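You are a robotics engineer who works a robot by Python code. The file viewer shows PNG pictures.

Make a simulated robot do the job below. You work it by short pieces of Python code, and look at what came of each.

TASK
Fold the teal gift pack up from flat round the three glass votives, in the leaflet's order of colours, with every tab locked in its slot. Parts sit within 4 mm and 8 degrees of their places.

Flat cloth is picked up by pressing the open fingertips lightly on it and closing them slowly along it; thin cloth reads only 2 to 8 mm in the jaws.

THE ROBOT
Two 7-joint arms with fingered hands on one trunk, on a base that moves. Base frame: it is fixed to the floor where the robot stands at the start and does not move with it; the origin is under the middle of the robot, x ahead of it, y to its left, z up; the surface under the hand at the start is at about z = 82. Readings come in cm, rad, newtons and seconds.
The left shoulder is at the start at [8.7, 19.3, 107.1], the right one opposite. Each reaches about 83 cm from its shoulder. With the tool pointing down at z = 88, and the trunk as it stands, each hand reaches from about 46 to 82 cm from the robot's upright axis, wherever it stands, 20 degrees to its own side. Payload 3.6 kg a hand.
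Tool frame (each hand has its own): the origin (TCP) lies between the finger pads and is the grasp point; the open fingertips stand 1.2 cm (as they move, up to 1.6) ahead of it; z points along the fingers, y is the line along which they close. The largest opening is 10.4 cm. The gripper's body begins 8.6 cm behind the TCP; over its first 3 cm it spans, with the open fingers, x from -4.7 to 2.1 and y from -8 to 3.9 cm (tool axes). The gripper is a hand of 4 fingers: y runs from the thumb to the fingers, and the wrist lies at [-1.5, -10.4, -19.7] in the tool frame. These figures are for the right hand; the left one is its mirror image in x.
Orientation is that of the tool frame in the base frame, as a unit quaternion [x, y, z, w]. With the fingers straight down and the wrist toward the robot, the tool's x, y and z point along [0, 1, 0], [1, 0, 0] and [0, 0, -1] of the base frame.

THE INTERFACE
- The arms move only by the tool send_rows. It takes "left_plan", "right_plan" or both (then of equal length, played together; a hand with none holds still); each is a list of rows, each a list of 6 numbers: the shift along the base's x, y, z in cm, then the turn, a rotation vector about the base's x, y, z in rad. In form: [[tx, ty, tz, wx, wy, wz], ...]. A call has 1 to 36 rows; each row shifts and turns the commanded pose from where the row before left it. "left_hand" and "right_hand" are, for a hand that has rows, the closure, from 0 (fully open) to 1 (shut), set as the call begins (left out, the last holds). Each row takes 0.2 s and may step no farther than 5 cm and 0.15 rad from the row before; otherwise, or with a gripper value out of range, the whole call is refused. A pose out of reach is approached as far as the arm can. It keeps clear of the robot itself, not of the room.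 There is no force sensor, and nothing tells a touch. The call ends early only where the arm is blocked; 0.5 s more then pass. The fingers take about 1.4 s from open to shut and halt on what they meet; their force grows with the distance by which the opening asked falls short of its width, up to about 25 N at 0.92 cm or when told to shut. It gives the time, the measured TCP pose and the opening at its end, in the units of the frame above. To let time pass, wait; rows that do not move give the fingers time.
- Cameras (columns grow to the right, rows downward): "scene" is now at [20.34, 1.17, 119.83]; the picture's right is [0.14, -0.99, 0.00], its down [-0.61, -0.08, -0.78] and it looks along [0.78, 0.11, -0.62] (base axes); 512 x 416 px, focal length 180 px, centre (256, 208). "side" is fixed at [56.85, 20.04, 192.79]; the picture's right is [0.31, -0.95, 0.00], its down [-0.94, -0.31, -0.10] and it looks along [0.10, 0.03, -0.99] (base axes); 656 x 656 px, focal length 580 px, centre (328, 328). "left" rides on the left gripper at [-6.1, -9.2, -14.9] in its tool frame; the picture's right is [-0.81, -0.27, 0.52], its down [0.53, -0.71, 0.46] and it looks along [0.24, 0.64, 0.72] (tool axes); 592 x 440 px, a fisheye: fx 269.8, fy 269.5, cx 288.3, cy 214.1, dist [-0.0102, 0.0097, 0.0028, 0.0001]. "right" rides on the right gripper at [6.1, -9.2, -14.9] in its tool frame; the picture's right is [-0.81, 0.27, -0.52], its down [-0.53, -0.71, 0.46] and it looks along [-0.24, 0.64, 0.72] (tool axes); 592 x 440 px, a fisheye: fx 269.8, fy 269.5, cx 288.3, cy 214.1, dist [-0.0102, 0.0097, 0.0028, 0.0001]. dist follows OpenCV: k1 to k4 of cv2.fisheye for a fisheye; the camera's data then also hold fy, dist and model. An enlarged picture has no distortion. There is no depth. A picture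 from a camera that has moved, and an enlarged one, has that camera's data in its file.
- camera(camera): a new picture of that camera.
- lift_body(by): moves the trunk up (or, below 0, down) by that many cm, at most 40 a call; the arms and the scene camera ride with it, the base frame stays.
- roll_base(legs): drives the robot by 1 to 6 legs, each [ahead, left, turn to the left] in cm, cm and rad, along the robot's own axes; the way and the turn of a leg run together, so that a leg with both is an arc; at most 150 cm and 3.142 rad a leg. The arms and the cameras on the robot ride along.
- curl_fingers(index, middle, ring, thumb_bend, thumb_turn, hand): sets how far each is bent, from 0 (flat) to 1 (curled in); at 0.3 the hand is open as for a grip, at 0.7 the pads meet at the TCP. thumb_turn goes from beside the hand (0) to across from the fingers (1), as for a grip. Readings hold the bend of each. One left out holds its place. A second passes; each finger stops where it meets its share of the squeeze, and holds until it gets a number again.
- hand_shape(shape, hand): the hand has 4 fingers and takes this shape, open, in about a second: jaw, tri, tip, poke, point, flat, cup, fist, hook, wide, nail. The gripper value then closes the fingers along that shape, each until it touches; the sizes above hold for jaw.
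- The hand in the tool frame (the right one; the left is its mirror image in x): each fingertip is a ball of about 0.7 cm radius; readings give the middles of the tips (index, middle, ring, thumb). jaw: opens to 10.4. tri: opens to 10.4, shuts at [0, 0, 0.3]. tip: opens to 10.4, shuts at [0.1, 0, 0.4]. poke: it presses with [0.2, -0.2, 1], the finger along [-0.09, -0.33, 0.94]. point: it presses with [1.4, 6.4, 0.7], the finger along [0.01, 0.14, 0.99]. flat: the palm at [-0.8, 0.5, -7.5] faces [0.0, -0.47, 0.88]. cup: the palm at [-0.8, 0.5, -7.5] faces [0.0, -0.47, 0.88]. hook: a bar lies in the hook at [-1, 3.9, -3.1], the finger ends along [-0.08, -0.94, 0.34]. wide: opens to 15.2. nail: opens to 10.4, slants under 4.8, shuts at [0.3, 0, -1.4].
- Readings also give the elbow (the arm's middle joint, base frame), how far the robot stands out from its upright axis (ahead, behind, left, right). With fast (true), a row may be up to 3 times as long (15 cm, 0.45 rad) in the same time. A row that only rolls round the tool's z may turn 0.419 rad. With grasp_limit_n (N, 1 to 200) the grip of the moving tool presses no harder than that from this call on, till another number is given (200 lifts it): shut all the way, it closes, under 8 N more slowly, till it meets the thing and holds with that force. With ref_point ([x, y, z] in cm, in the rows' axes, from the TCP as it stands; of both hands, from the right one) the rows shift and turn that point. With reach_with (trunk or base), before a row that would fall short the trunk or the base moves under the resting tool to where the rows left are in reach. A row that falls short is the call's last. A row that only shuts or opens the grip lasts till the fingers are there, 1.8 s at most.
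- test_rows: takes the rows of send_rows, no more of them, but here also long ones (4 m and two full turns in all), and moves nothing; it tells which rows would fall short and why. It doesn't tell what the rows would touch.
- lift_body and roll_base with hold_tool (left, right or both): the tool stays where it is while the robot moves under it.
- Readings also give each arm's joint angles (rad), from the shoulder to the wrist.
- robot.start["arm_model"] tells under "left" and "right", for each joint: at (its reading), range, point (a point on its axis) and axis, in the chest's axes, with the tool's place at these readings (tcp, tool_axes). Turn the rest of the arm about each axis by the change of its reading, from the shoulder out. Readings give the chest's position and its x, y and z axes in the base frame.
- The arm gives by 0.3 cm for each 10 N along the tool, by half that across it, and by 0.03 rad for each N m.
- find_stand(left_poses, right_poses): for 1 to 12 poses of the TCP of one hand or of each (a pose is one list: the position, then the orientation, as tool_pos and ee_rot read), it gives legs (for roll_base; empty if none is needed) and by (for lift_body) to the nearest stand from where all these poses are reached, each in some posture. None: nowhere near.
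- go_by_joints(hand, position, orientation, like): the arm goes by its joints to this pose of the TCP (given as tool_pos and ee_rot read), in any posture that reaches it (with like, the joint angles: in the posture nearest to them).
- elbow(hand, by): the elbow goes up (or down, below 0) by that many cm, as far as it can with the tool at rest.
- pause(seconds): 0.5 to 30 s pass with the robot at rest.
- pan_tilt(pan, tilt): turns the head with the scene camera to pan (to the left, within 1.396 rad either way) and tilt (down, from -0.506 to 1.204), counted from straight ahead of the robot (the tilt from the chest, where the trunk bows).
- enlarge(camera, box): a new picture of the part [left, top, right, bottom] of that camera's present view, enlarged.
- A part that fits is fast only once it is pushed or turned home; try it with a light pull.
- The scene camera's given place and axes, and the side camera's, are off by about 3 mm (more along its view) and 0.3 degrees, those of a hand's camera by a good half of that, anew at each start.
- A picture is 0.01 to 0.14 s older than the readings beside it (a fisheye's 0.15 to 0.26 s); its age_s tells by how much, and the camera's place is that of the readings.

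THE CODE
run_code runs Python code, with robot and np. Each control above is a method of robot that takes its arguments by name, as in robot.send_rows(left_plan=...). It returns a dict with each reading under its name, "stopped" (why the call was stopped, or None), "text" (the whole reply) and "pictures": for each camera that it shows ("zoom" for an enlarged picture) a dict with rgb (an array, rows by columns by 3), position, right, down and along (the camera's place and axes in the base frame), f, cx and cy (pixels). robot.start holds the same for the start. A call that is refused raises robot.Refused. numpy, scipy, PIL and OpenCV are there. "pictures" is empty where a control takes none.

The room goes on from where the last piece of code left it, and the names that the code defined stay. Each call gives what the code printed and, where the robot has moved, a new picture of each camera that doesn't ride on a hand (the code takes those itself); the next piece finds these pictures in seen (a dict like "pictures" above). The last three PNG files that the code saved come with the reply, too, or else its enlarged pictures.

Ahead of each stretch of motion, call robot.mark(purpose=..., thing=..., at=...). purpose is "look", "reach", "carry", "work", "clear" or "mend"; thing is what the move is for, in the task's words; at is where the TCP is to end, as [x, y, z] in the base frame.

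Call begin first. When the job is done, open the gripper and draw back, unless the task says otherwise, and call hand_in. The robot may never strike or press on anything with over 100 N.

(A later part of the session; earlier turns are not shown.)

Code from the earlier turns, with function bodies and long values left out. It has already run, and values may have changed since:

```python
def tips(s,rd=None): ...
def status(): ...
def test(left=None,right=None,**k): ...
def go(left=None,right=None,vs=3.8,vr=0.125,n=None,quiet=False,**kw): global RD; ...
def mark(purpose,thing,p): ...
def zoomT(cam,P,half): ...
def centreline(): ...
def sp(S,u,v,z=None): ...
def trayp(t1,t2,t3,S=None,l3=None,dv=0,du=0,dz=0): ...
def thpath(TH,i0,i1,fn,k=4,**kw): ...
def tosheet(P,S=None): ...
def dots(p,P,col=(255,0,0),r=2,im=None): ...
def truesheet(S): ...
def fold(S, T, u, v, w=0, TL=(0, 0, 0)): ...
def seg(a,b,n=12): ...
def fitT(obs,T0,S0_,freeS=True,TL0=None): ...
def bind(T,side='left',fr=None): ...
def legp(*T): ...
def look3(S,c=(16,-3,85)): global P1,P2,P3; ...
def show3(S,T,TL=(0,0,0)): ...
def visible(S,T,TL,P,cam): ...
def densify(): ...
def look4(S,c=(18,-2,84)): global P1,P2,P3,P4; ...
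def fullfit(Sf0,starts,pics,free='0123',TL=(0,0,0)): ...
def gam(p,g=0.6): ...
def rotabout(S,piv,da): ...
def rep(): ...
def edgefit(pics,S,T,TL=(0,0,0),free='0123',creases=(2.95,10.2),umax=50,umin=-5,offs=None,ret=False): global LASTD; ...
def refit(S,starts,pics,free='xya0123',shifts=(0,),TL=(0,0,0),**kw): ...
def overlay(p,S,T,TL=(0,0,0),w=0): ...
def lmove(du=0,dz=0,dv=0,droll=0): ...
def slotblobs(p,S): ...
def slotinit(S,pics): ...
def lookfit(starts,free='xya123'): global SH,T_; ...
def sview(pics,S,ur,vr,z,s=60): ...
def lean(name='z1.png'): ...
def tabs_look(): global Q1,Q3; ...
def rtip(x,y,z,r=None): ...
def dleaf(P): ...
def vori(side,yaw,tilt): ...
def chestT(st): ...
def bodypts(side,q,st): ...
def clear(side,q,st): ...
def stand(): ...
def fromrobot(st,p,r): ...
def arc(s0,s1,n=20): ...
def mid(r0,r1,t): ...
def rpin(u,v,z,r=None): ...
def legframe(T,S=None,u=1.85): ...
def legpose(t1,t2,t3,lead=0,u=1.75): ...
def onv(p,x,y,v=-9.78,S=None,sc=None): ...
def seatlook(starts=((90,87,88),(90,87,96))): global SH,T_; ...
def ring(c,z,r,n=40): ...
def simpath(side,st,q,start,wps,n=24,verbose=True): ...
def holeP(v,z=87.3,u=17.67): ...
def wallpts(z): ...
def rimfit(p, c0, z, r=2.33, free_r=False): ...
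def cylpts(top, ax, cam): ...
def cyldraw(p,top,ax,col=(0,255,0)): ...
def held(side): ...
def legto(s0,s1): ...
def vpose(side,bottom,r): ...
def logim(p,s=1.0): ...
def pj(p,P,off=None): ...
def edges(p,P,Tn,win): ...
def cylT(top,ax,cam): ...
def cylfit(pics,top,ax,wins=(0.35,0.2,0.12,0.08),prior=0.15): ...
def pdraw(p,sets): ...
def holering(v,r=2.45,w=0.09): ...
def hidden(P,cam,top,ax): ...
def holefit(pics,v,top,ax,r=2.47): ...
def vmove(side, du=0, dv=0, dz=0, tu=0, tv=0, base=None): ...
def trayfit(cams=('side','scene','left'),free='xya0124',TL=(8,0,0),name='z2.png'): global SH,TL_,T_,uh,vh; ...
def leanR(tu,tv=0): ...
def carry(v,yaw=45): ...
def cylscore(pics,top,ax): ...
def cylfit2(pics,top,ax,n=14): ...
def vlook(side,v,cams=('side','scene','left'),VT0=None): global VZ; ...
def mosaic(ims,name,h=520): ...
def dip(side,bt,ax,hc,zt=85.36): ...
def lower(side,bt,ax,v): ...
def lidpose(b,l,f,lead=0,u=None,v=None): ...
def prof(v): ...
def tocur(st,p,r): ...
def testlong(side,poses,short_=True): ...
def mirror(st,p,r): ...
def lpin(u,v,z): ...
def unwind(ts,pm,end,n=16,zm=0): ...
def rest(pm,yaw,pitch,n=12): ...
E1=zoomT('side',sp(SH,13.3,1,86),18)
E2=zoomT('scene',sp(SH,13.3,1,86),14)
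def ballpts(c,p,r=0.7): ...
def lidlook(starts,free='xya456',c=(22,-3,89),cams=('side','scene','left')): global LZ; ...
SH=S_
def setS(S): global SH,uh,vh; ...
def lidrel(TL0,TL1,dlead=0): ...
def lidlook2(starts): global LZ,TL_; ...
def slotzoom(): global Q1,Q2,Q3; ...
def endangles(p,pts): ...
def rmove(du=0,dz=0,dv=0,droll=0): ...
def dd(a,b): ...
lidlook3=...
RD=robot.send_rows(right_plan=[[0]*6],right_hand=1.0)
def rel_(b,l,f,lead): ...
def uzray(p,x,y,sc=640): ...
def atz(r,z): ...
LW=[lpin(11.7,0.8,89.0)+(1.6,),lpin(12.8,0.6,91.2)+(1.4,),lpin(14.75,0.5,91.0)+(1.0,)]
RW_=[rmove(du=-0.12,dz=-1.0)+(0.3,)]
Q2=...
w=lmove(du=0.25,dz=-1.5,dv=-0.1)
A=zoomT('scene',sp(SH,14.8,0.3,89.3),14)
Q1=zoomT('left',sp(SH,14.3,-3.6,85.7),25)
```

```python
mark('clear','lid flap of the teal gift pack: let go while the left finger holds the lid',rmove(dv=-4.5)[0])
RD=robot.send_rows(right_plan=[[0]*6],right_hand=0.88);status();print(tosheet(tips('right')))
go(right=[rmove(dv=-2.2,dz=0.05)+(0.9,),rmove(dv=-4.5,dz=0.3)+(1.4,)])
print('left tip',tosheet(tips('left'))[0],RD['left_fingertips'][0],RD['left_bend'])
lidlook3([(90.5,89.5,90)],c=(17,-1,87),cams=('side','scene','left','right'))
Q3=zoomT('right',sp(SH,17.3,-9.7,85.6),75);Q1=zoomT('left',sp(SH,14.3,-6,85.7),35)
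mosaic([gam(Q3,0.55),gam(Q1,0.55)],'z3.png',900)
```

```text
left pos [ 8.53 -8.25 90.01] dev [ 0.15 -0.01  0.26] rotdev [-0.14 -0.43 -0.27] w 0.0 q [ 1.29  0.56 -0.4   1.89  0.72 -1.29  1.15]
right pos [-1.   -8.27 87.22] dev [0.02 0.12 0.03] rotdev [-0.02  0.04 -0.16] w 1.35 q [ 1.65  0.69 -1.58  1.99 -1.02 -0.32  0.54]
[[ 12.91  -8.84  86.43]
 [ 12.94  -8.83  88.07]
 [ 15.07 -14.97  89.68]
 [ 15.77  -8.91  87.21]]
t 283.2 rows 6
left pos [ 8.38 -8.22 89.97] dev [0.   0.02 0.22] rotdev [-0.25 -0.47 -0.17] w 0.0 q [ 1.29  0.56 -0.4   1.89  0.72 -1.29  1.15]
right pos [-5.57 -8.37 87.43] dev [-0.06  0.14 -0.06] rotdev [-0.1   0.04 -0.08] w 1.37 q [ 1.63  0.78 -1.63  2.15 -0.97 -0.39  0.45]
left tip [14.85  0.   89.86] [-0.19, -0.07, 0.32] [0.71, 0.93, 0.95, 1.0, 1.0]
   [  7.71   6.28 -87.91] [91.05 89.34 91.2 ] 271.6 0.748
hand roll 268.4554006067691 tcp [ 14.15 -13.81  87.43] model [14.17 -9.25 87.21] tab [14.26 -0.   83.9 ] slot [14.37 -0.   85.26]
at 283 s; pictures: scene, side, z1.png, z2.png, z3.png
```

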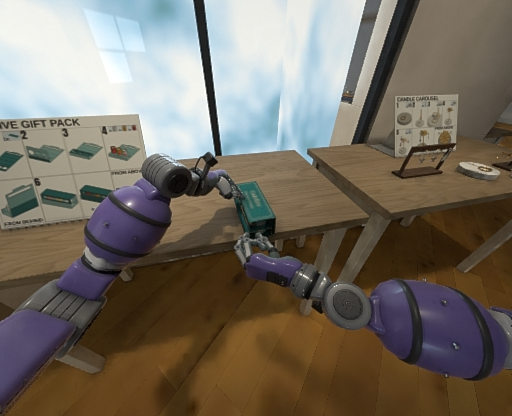

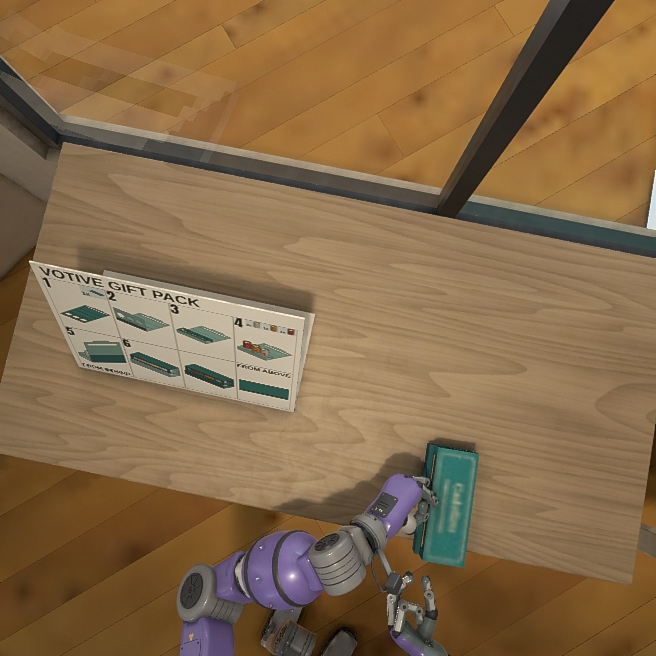

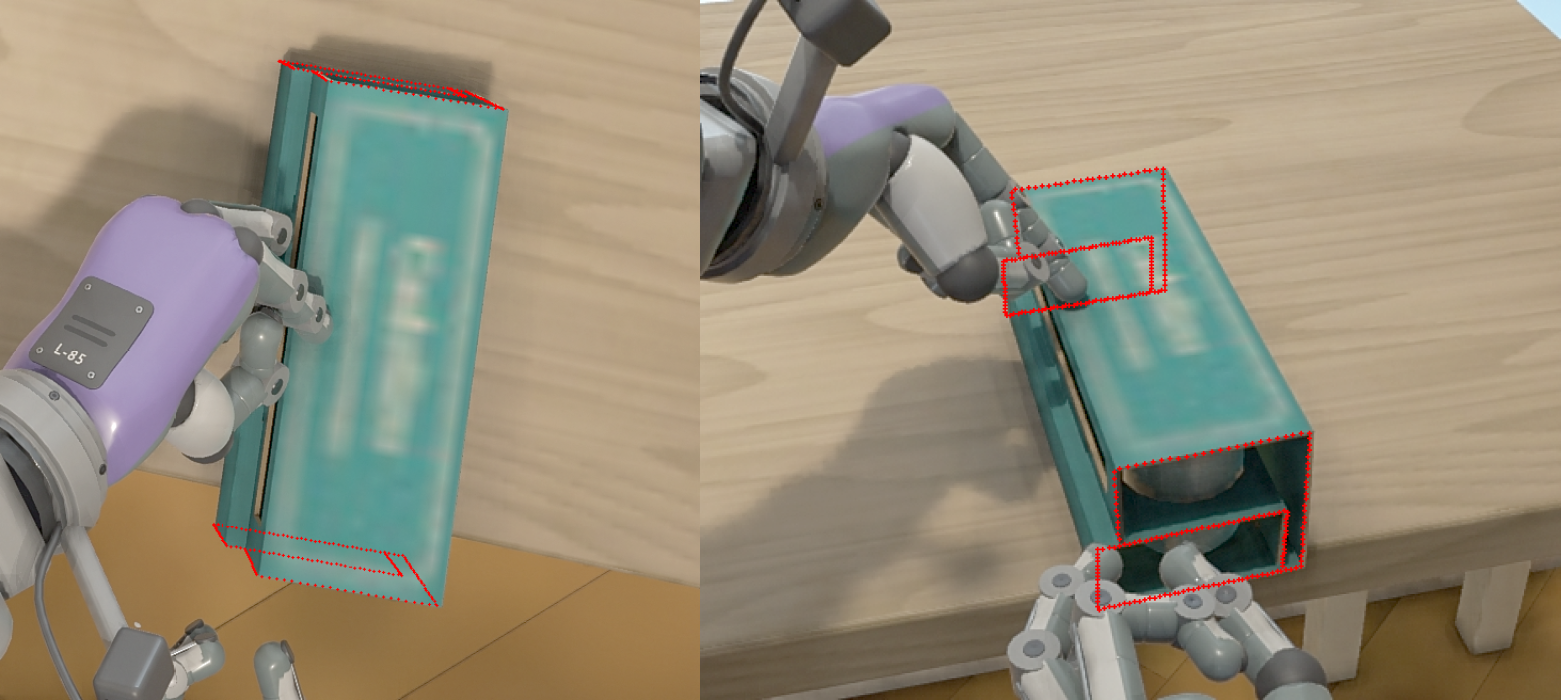

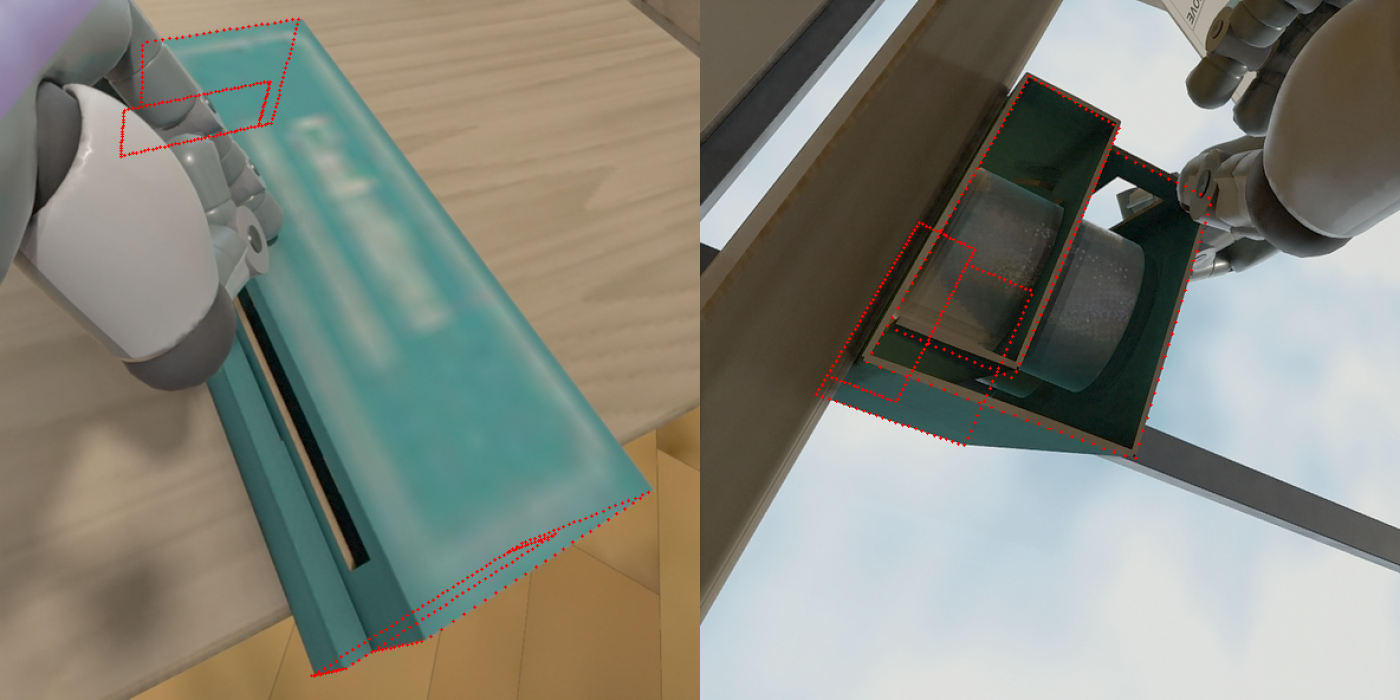

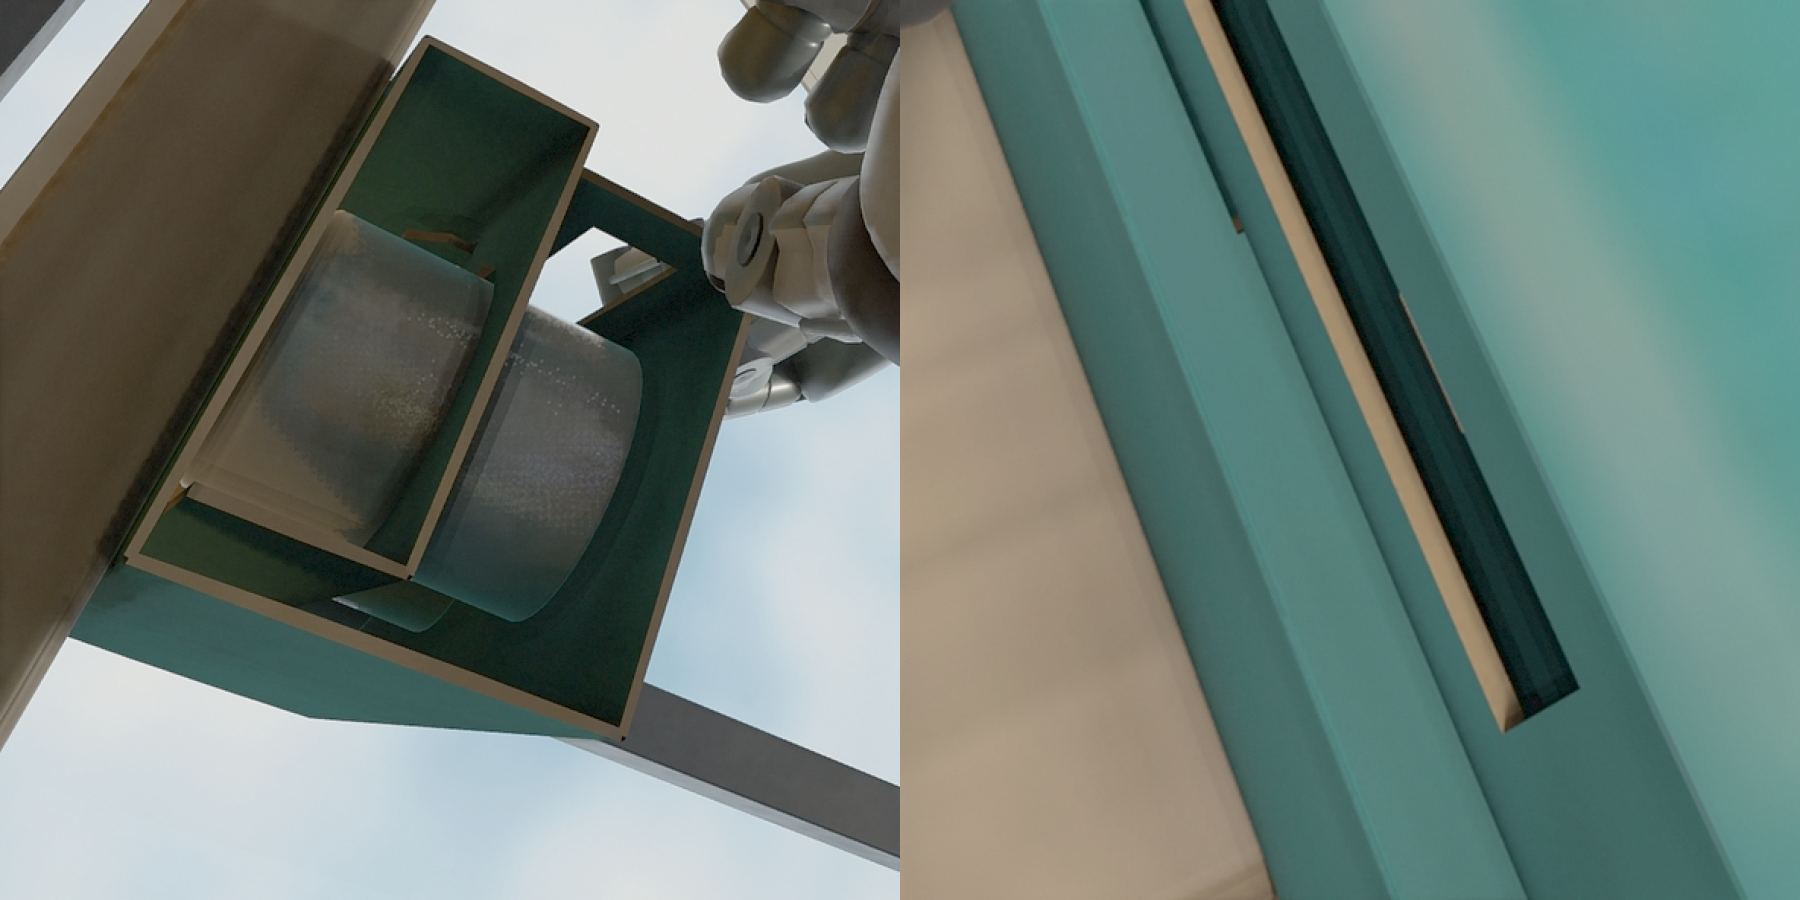

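```python
def endzoom(name='z3.png'):
    global E1,E2,E3
    E1=zoomT('right',sp(SH,14.3,-9.7,85.4),14);E2=zoomT('right',sp(SH,20.5,-9.7,82.4),14);E3=zoomT('right',sp(SH,17.3,-9.7,85.6),75)
    return [gam(E1,0.5),gam(E2,0.5)]
BEF=endzoom();EB=(E1,E2,E3)
mark('clear','lid of the teal gift pack: ease the finger off',lmove(dz=0.95)[0])
go(left=[lmove(dz=0.95)],n=6)
print('left tip',tosheet(tips('left'))[0],RD['left_fingertips'][0],RD['left_bend'])
lidlook3([(90.5,89.5,90),(90,86,92)],c=(17,-1,87),cams=('side','scene','left','right'))
AFT=endzoom()
A=zoomT('scene',sp(SH,14.8,0.3,89.3),14)
mosaic(BEF+AFT,'z3.png',480);mosaic([gam(A,0.7),gam(E3,0.55)],'z2.png',800)
```

```text
t 284.9 rows 6
left pos [ 8.62 -8.11 90.55] dev [ 0.24  0.13 -0.15] rotdev [ 0.11 -0.17 -0.21] w 0.0 q [ 1.31  0.55 -0.4   1.88  0.73 -1.32  1.15]
right pos [-5.55 -8.39 87.41] dev [-0.03  0.12 -0.08] rotdev [-0.1   0.04 -0.08] w 1.37 q [ 1.63  0.78 -1.63  2.15 -0.97 -0.39  0.45]
left tip [14.76  0.26 90.44] [-0.19, -0.07, 0.32] [0.71, 0.93, 0.95, 1.0, 1.0]
   [  7.8    6.28 -88.17] [88.42 89.49 90.83] 268.7 0.769
   [  7.8    6.28 -88.17] [88.42 89.51 90.83] 268.8 0.768
hand roll 268.4554006067691 tcp [ 14.24 -13.8   87.41] model [14.41 -9.25 87.52] tab [14.33  0.   84.21] slot [14.37  0.   85.26]
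at 285 s; pictures: scene, side, z1.png, z3.png, z2.png
```

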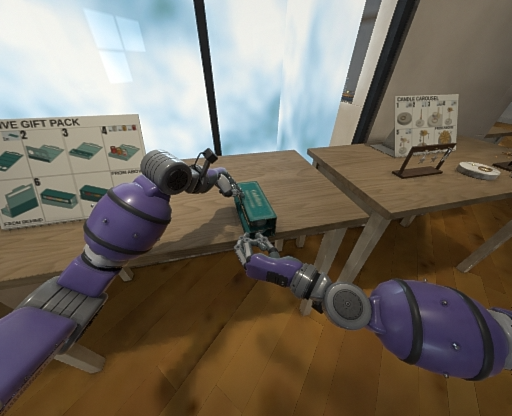

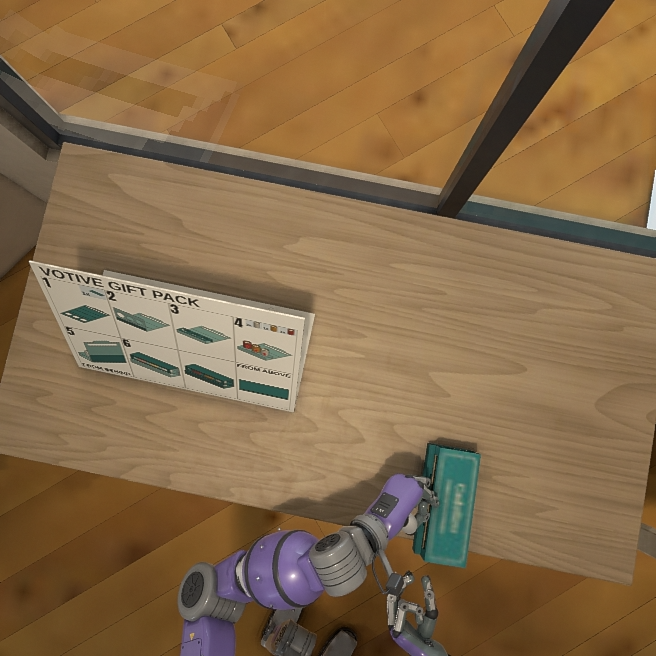

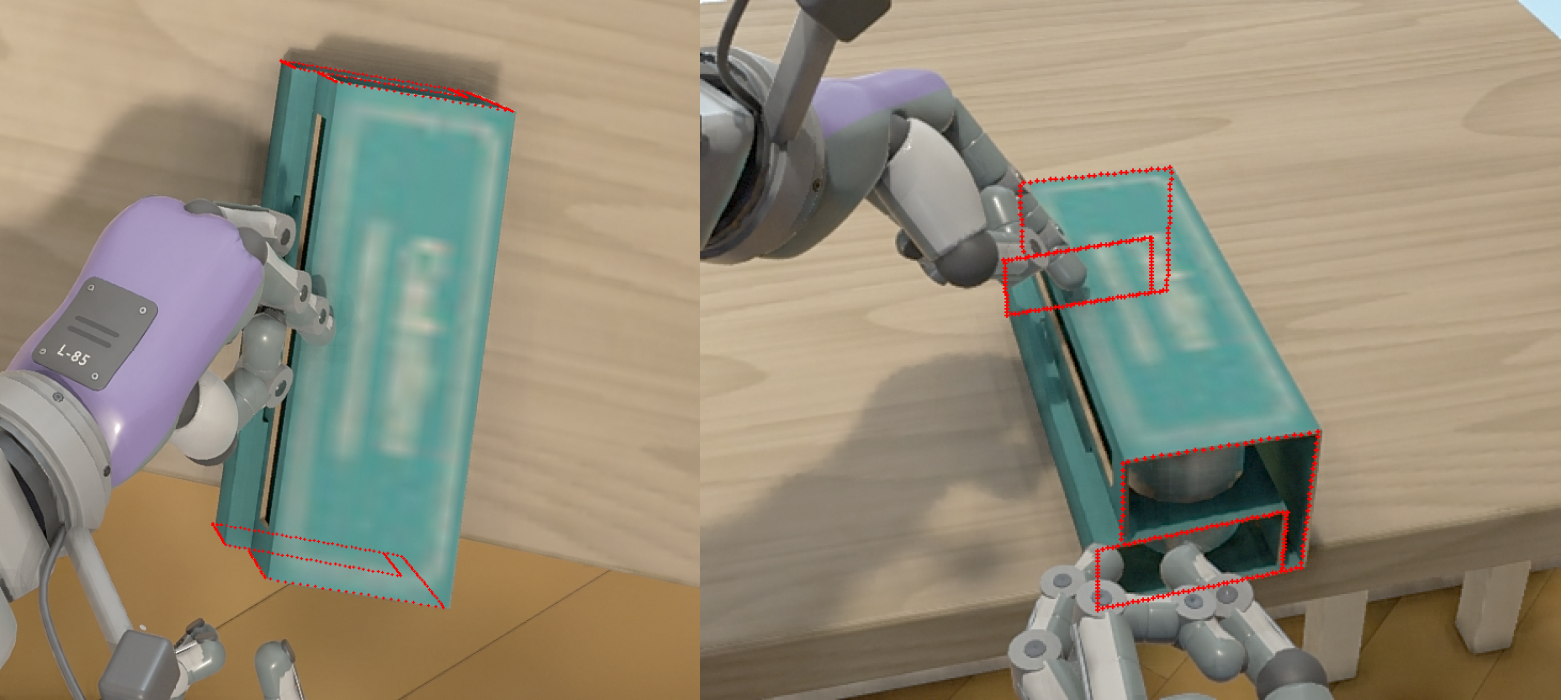

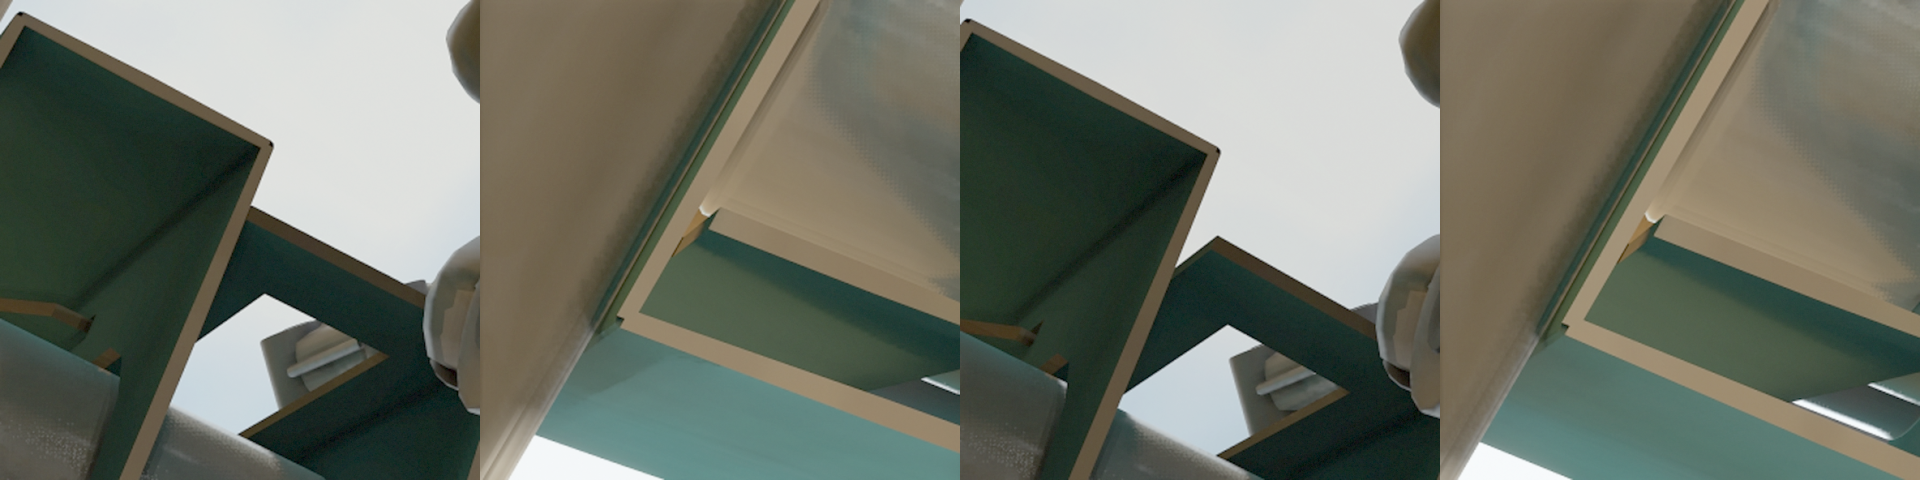

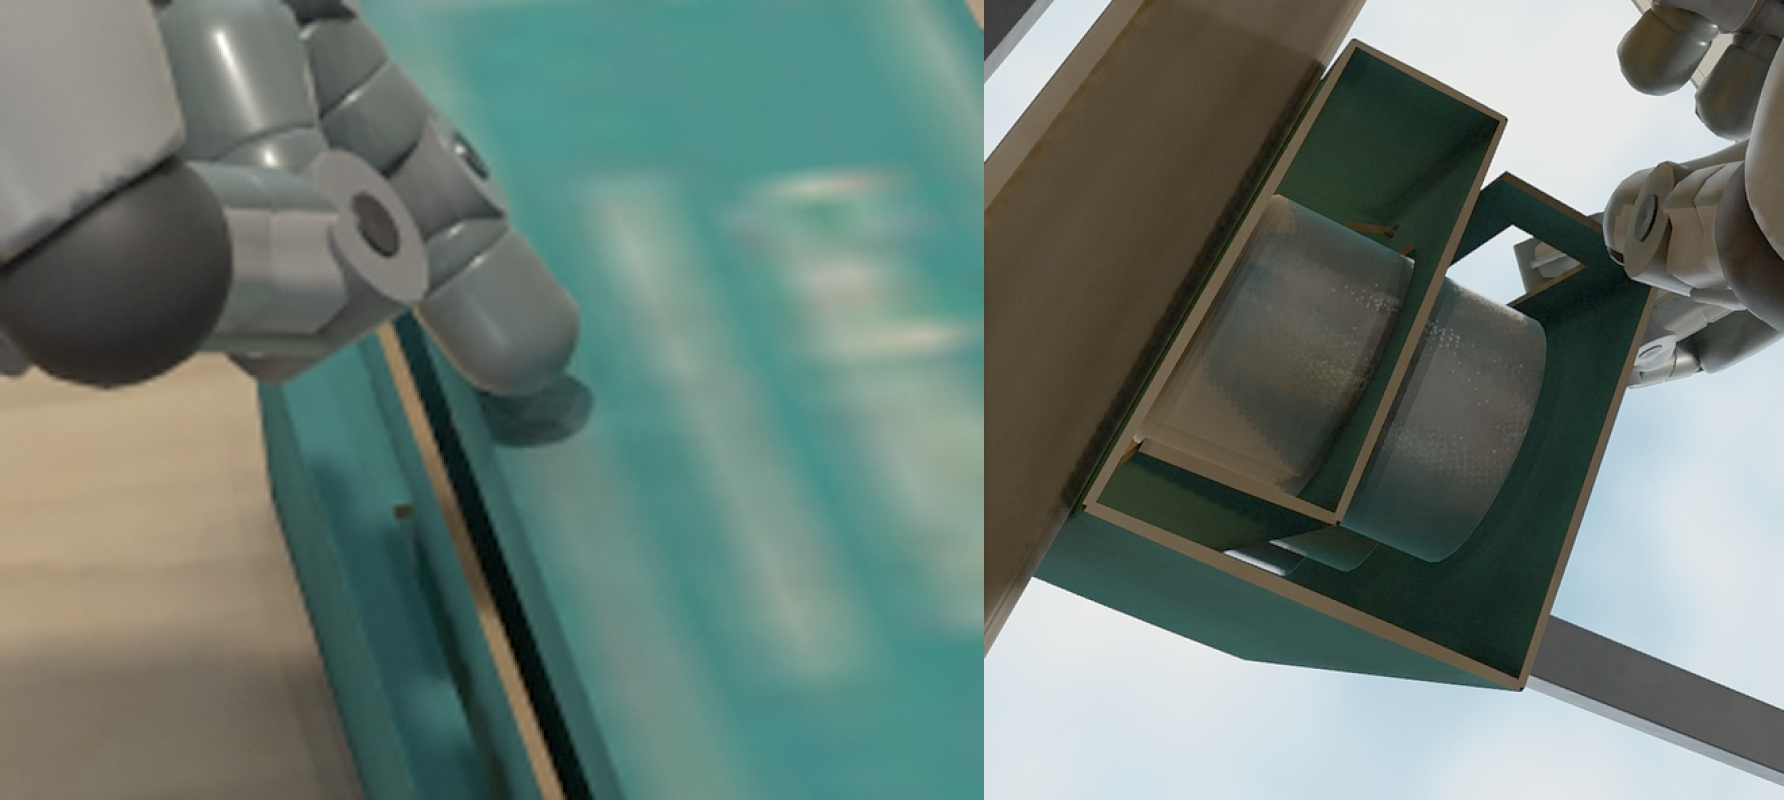

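```python
BEF=AFT
go(left=[lmove(dz=0.4)],n=3)
RD=robot.pause(seconds=1.0)
print('left tip',tosheet(tips('left'))[0],RD['left_fingertips'][0],RD['left_bend'])
lidlook3([(88.4,89.5,90.8),(88,86,92)],c=(17,-1,87),cams=('side','scene','left','right'))
AFT=endzoom()
A=zoomT('scene',sp(SH,14.8,0.3,89.3),14)
mosaic([BEF[0],AFT[0],AFT[1]],'z3.png',640);mosaic([gam(A,0.7),gam(E3,0.55)],'z2.png',800)
```

```text
t 285.8 rows 3
left pos [ 8.42 -8.3  91.18] dev [ 0.05 -0.06  0.08] rotdev [ 0.11 -0.17 -0.21] w 0.0 q [ 1.32  0.55 -0.4   1.89  0.74 -1.33  1.16]
right pos [-5.55 -8.39 87.4 ] dev [-0.03  0.12 -0.09] rotdev [-0.1   0.04 -0.08] w 1.37 q [ 1.63  0.78 -1.63  2.15 -0.97 -0.39  0.45]
left tip [14.97  0.11 91.05] [-0.21, -0.01, 0.34] [0.71, 0.93, 0.95, 1.0, 1.0]
   [  7.79   6.28 -88.15] [88.4  89.43 90.93] 268.8 0.766
   [  7.79   6.28 -88.15] [88.39 89.45 90.9 ] 268.7 0.765
hand roll 268.4554006067691 tcp [ 14.24 -13.8   87.4 ] model [14.41 -9.25 87.53] tab [14.34 -0.   84.22] slot [14.37  0.   85.26]
at 287 s; pictures: scene, side, z1.png, z3.png, z2.png
```

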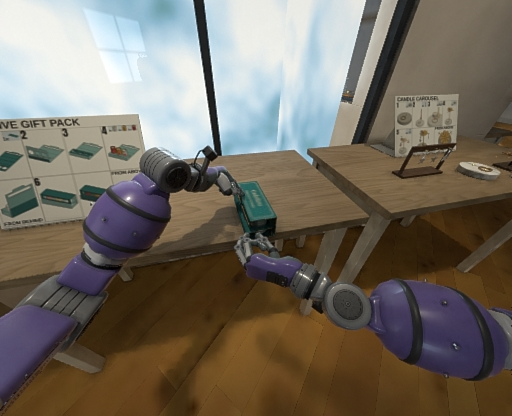

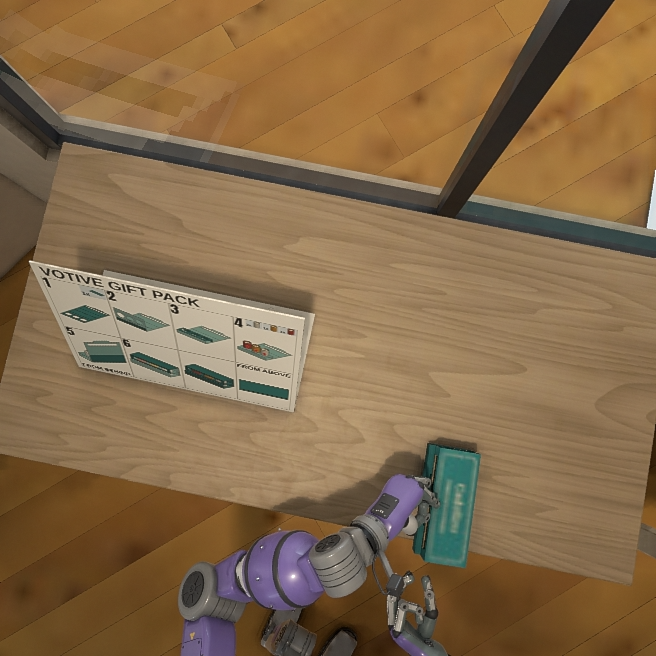

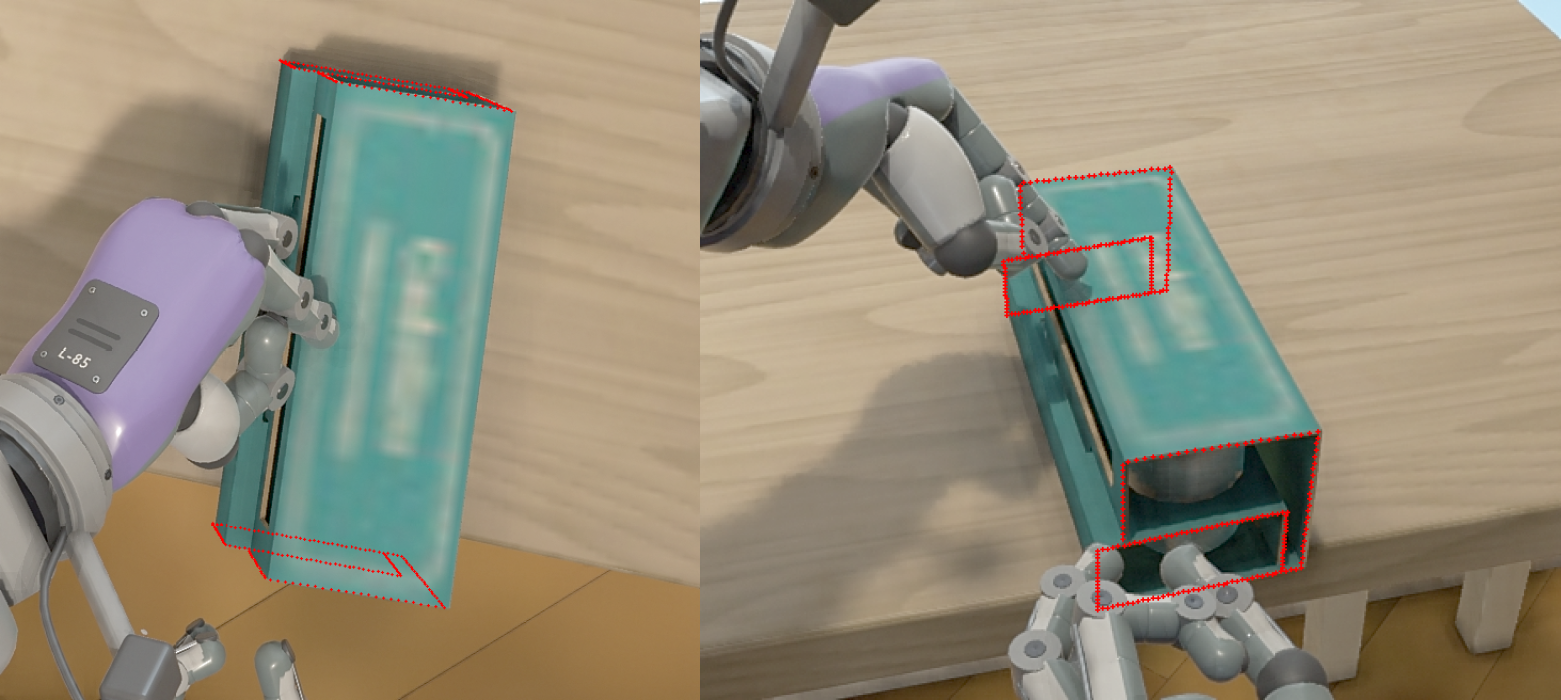

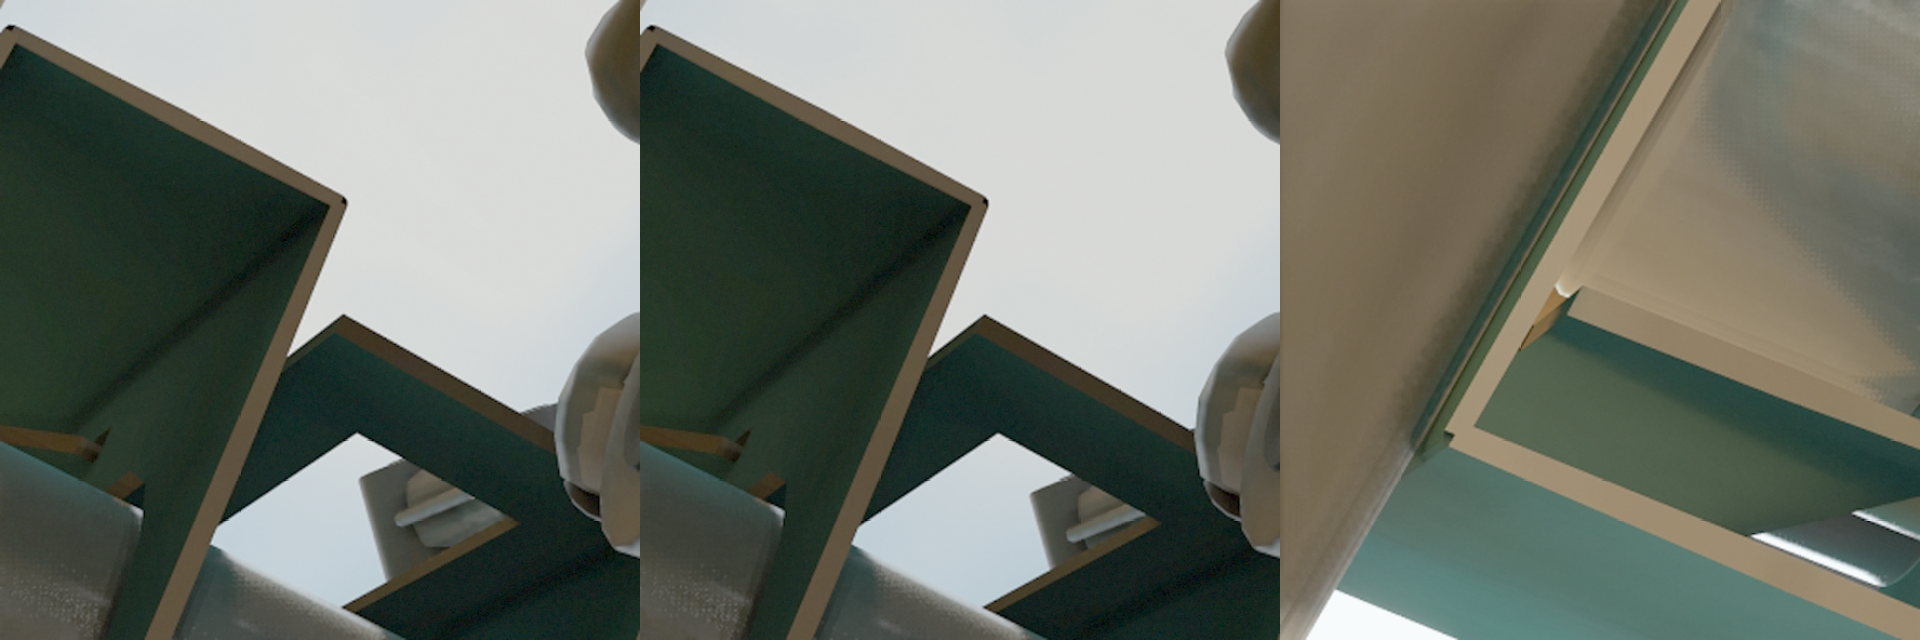

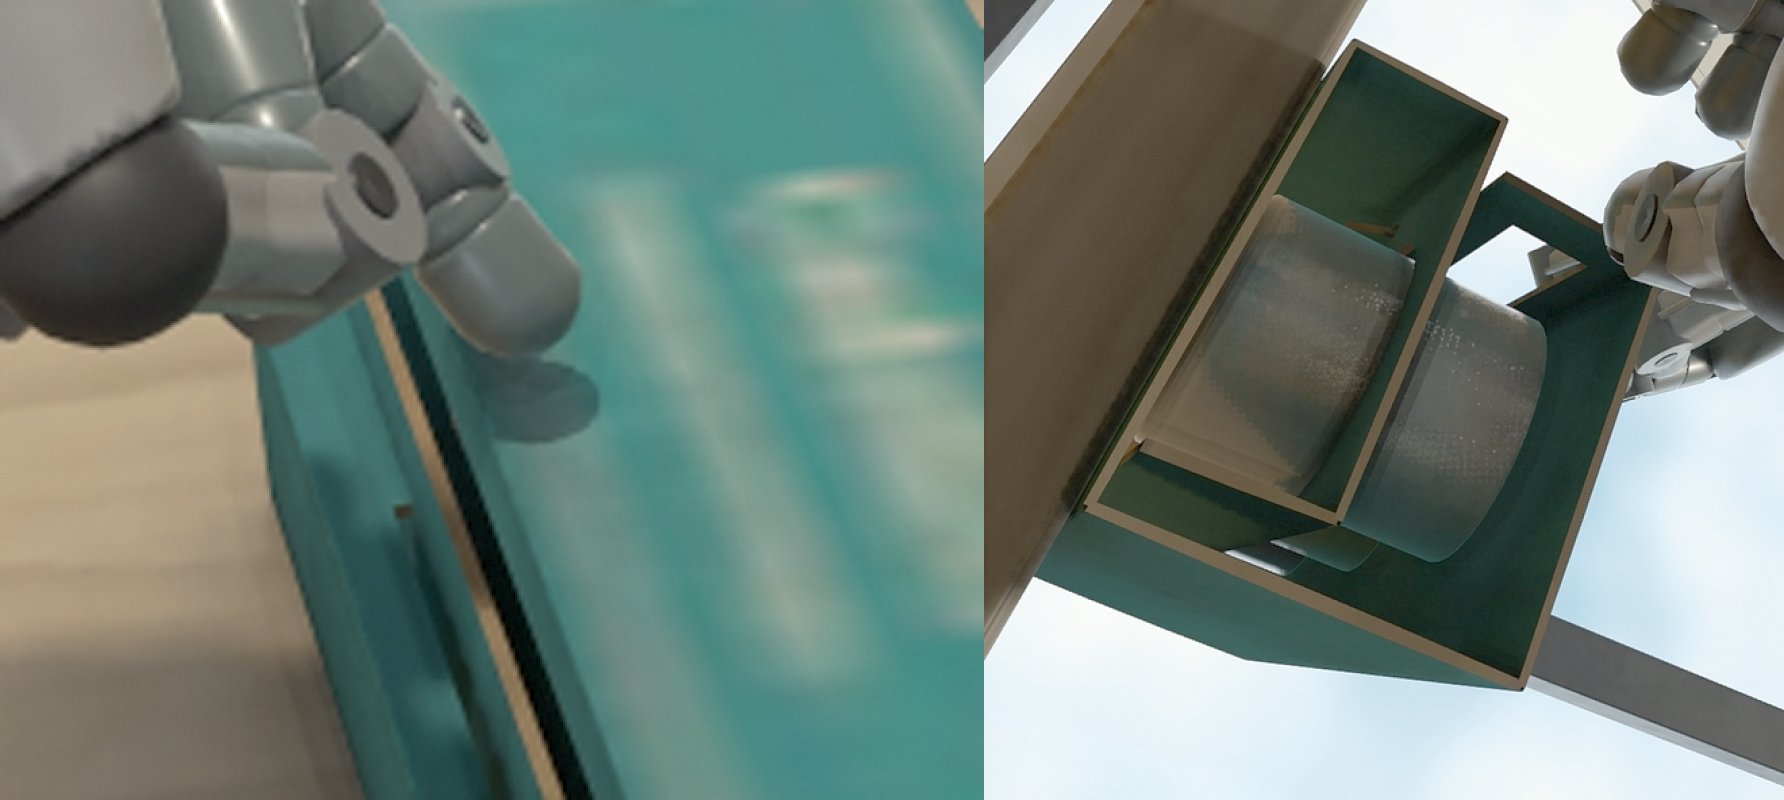

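```python
Q1=zoomT('left',sp(SH,14.3,-4.5,85.5),14);Q2=zoomT('side',sp(SH,14.3,4.5,85.5),7);Q3=zoomT('right',sp(SH,14.37,-4.5,84.9),9)
mosaic([gam(Q1,0.5),gam(Q2,0.5),gam(Q3,0.38)],'z1.png',640)
for nm,p,pts in [('now',E1,dict(wall_top_outer=(345,201),flap_low_outer=(343,316),flap_low_inner=(330,331),deck_top_a=(285,360),front_low=(10,26))),]:
    for k,xy in pts.items(): print(nm,k,onv(p,*xy,sc=640).round(2))
for k,xy in dict(wall_top_outer=(272,143),flap_outer=(251,206),front_low=(20,12)).items(): print('pressed',k,onv(EB[0],*xy,sc=480).round(2))
F1=zoomT('right',sp(SH,20.5,-9.7,82.4),14)
mosaic([gam(EB[1],0.5),gam(F1,0.5)],'z2.png',900)
```

```text
now wall_top_outer [13.28 -9.78 85.12]
now flap_low_outer [14.25 -9.78 85.51]
now flap_low_inner [14.42 -9.78 85.45]
now deck_top_a [14.84 -9.78 85.19]
now front_low [13.33 -9.78 81.86]
pressed wall_top_outer [13.12 -9.78 85.19]
pressed flap_outer [13.96 -9.78 85.26]
pressed front_low [13.19 -9.78 81.91]
at 287 s; pictures: z1.png, z2.png
```

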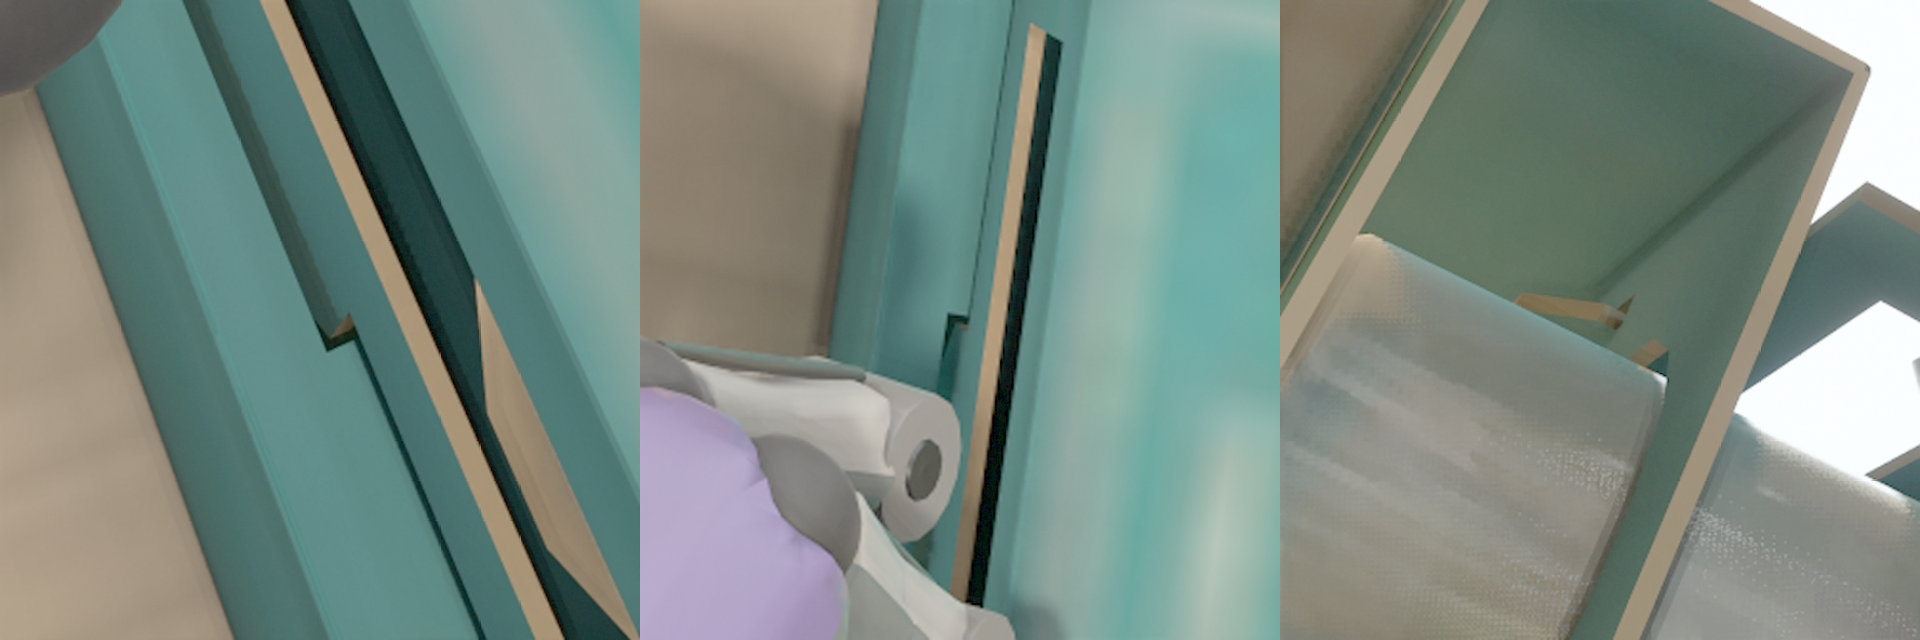

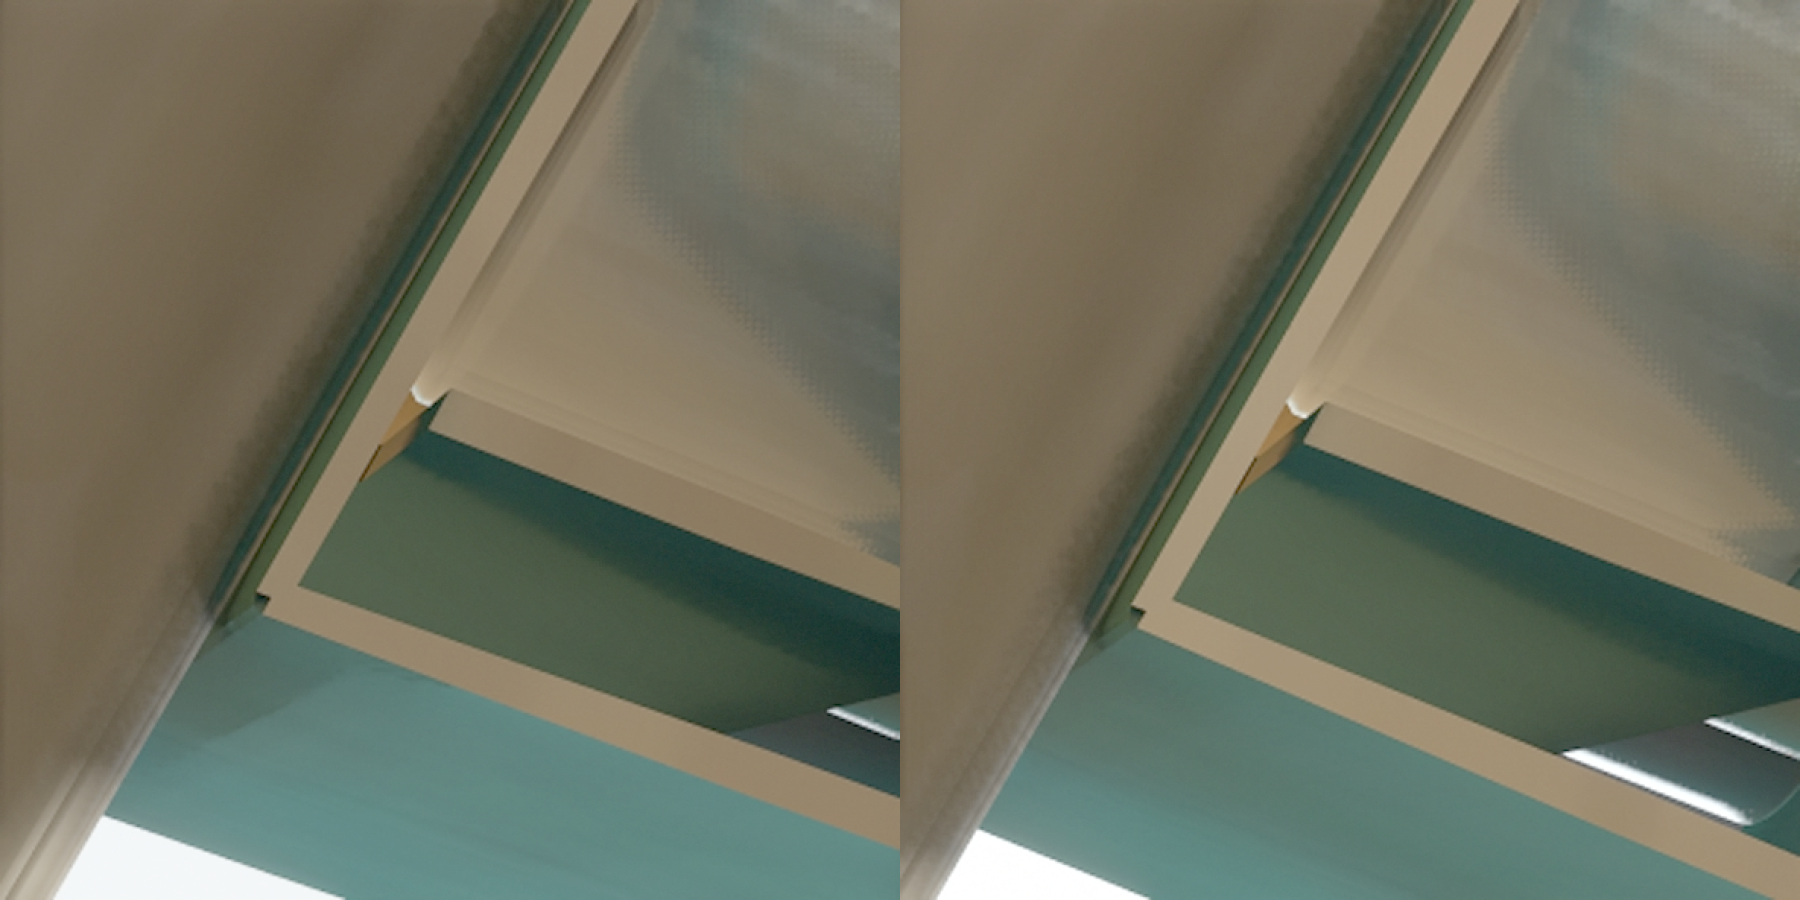

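```python
LW=[lmove(du=-1.0,dz=2.0)+(1.5,),lmove(du=-9,dz=6.5,dv=-3)+(3.0,)]
RW_=[rmove(dv=-6.5,du=2.0,dz=1.5)]
if test(left=LW,right=RW_):
    mark('clear','teal gift pack: draw both hands back',LW[-1][0])
    go(left=LW,right=RW_,right_hand=0.0)
    RD=robot.hand_shape(shape='jaw',hand='left');status()
    lidlook3([(88.4,89.5,90.8)],c=(17,-1,87),cams=('side','scene','left','right'))
    G1=zoomT('right',sp(SH,17.3,-9.7,85.6),55);G2=zoomT('left',sp(SH,15,0,86),100)
    mosaic([gam(G1,0.55),gam(G2,0.6)],'z3.png',900)
```

```text
test 6 rows: every row is in reach
t 288.5 rows 6
left pos [ 5.16  0.8  97.63] dev [0.07 0.15 0.03] rotdev [ 0.05 -0.27 -0.25] w 0.0 q [ 1.26  0.78 -0.18  2.1   1.   -1.47  1.18]
right pos [-12.03 -10.69  89.17] dev [-0.08  0.03  0.18] rotdev [-0.1   0.04 -0.08] w 10.06 q [ 1.6   0.99 -1.66  2.38 -1.02 -0.41  0.44]
left pos [ 5.13  0.81 97.63] dev [0.04 0.15 0.03] rotdev [ 0.14 -0.2  -0.28] w 9.43 q [ 1.26  0.78 -0.18  2.1   1.   -1.47  1.18]
right pos [-12.01 -10.7   89.18] dev [-0.06  0.02  0.19] rotdev [-0.1   0.04 -0.08] w 10.06 q [ 1.6   0.99 -1.66  2.38 -1.02 -0.41  0.44]
   [  7.76   6.31 -88.07] [88.11 89.87 90.49] 268.5 0.885
hand roll 268.4554006067691 tcp [ 16.33 -20.33  89.18] model [14.44 -9.25 87.51] tab [14.35  0.   84.2 ] slot [14.37 -0.   85.26]
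at 290 s; pictures: scene, side, z1.png, z2.png, z3.png
```

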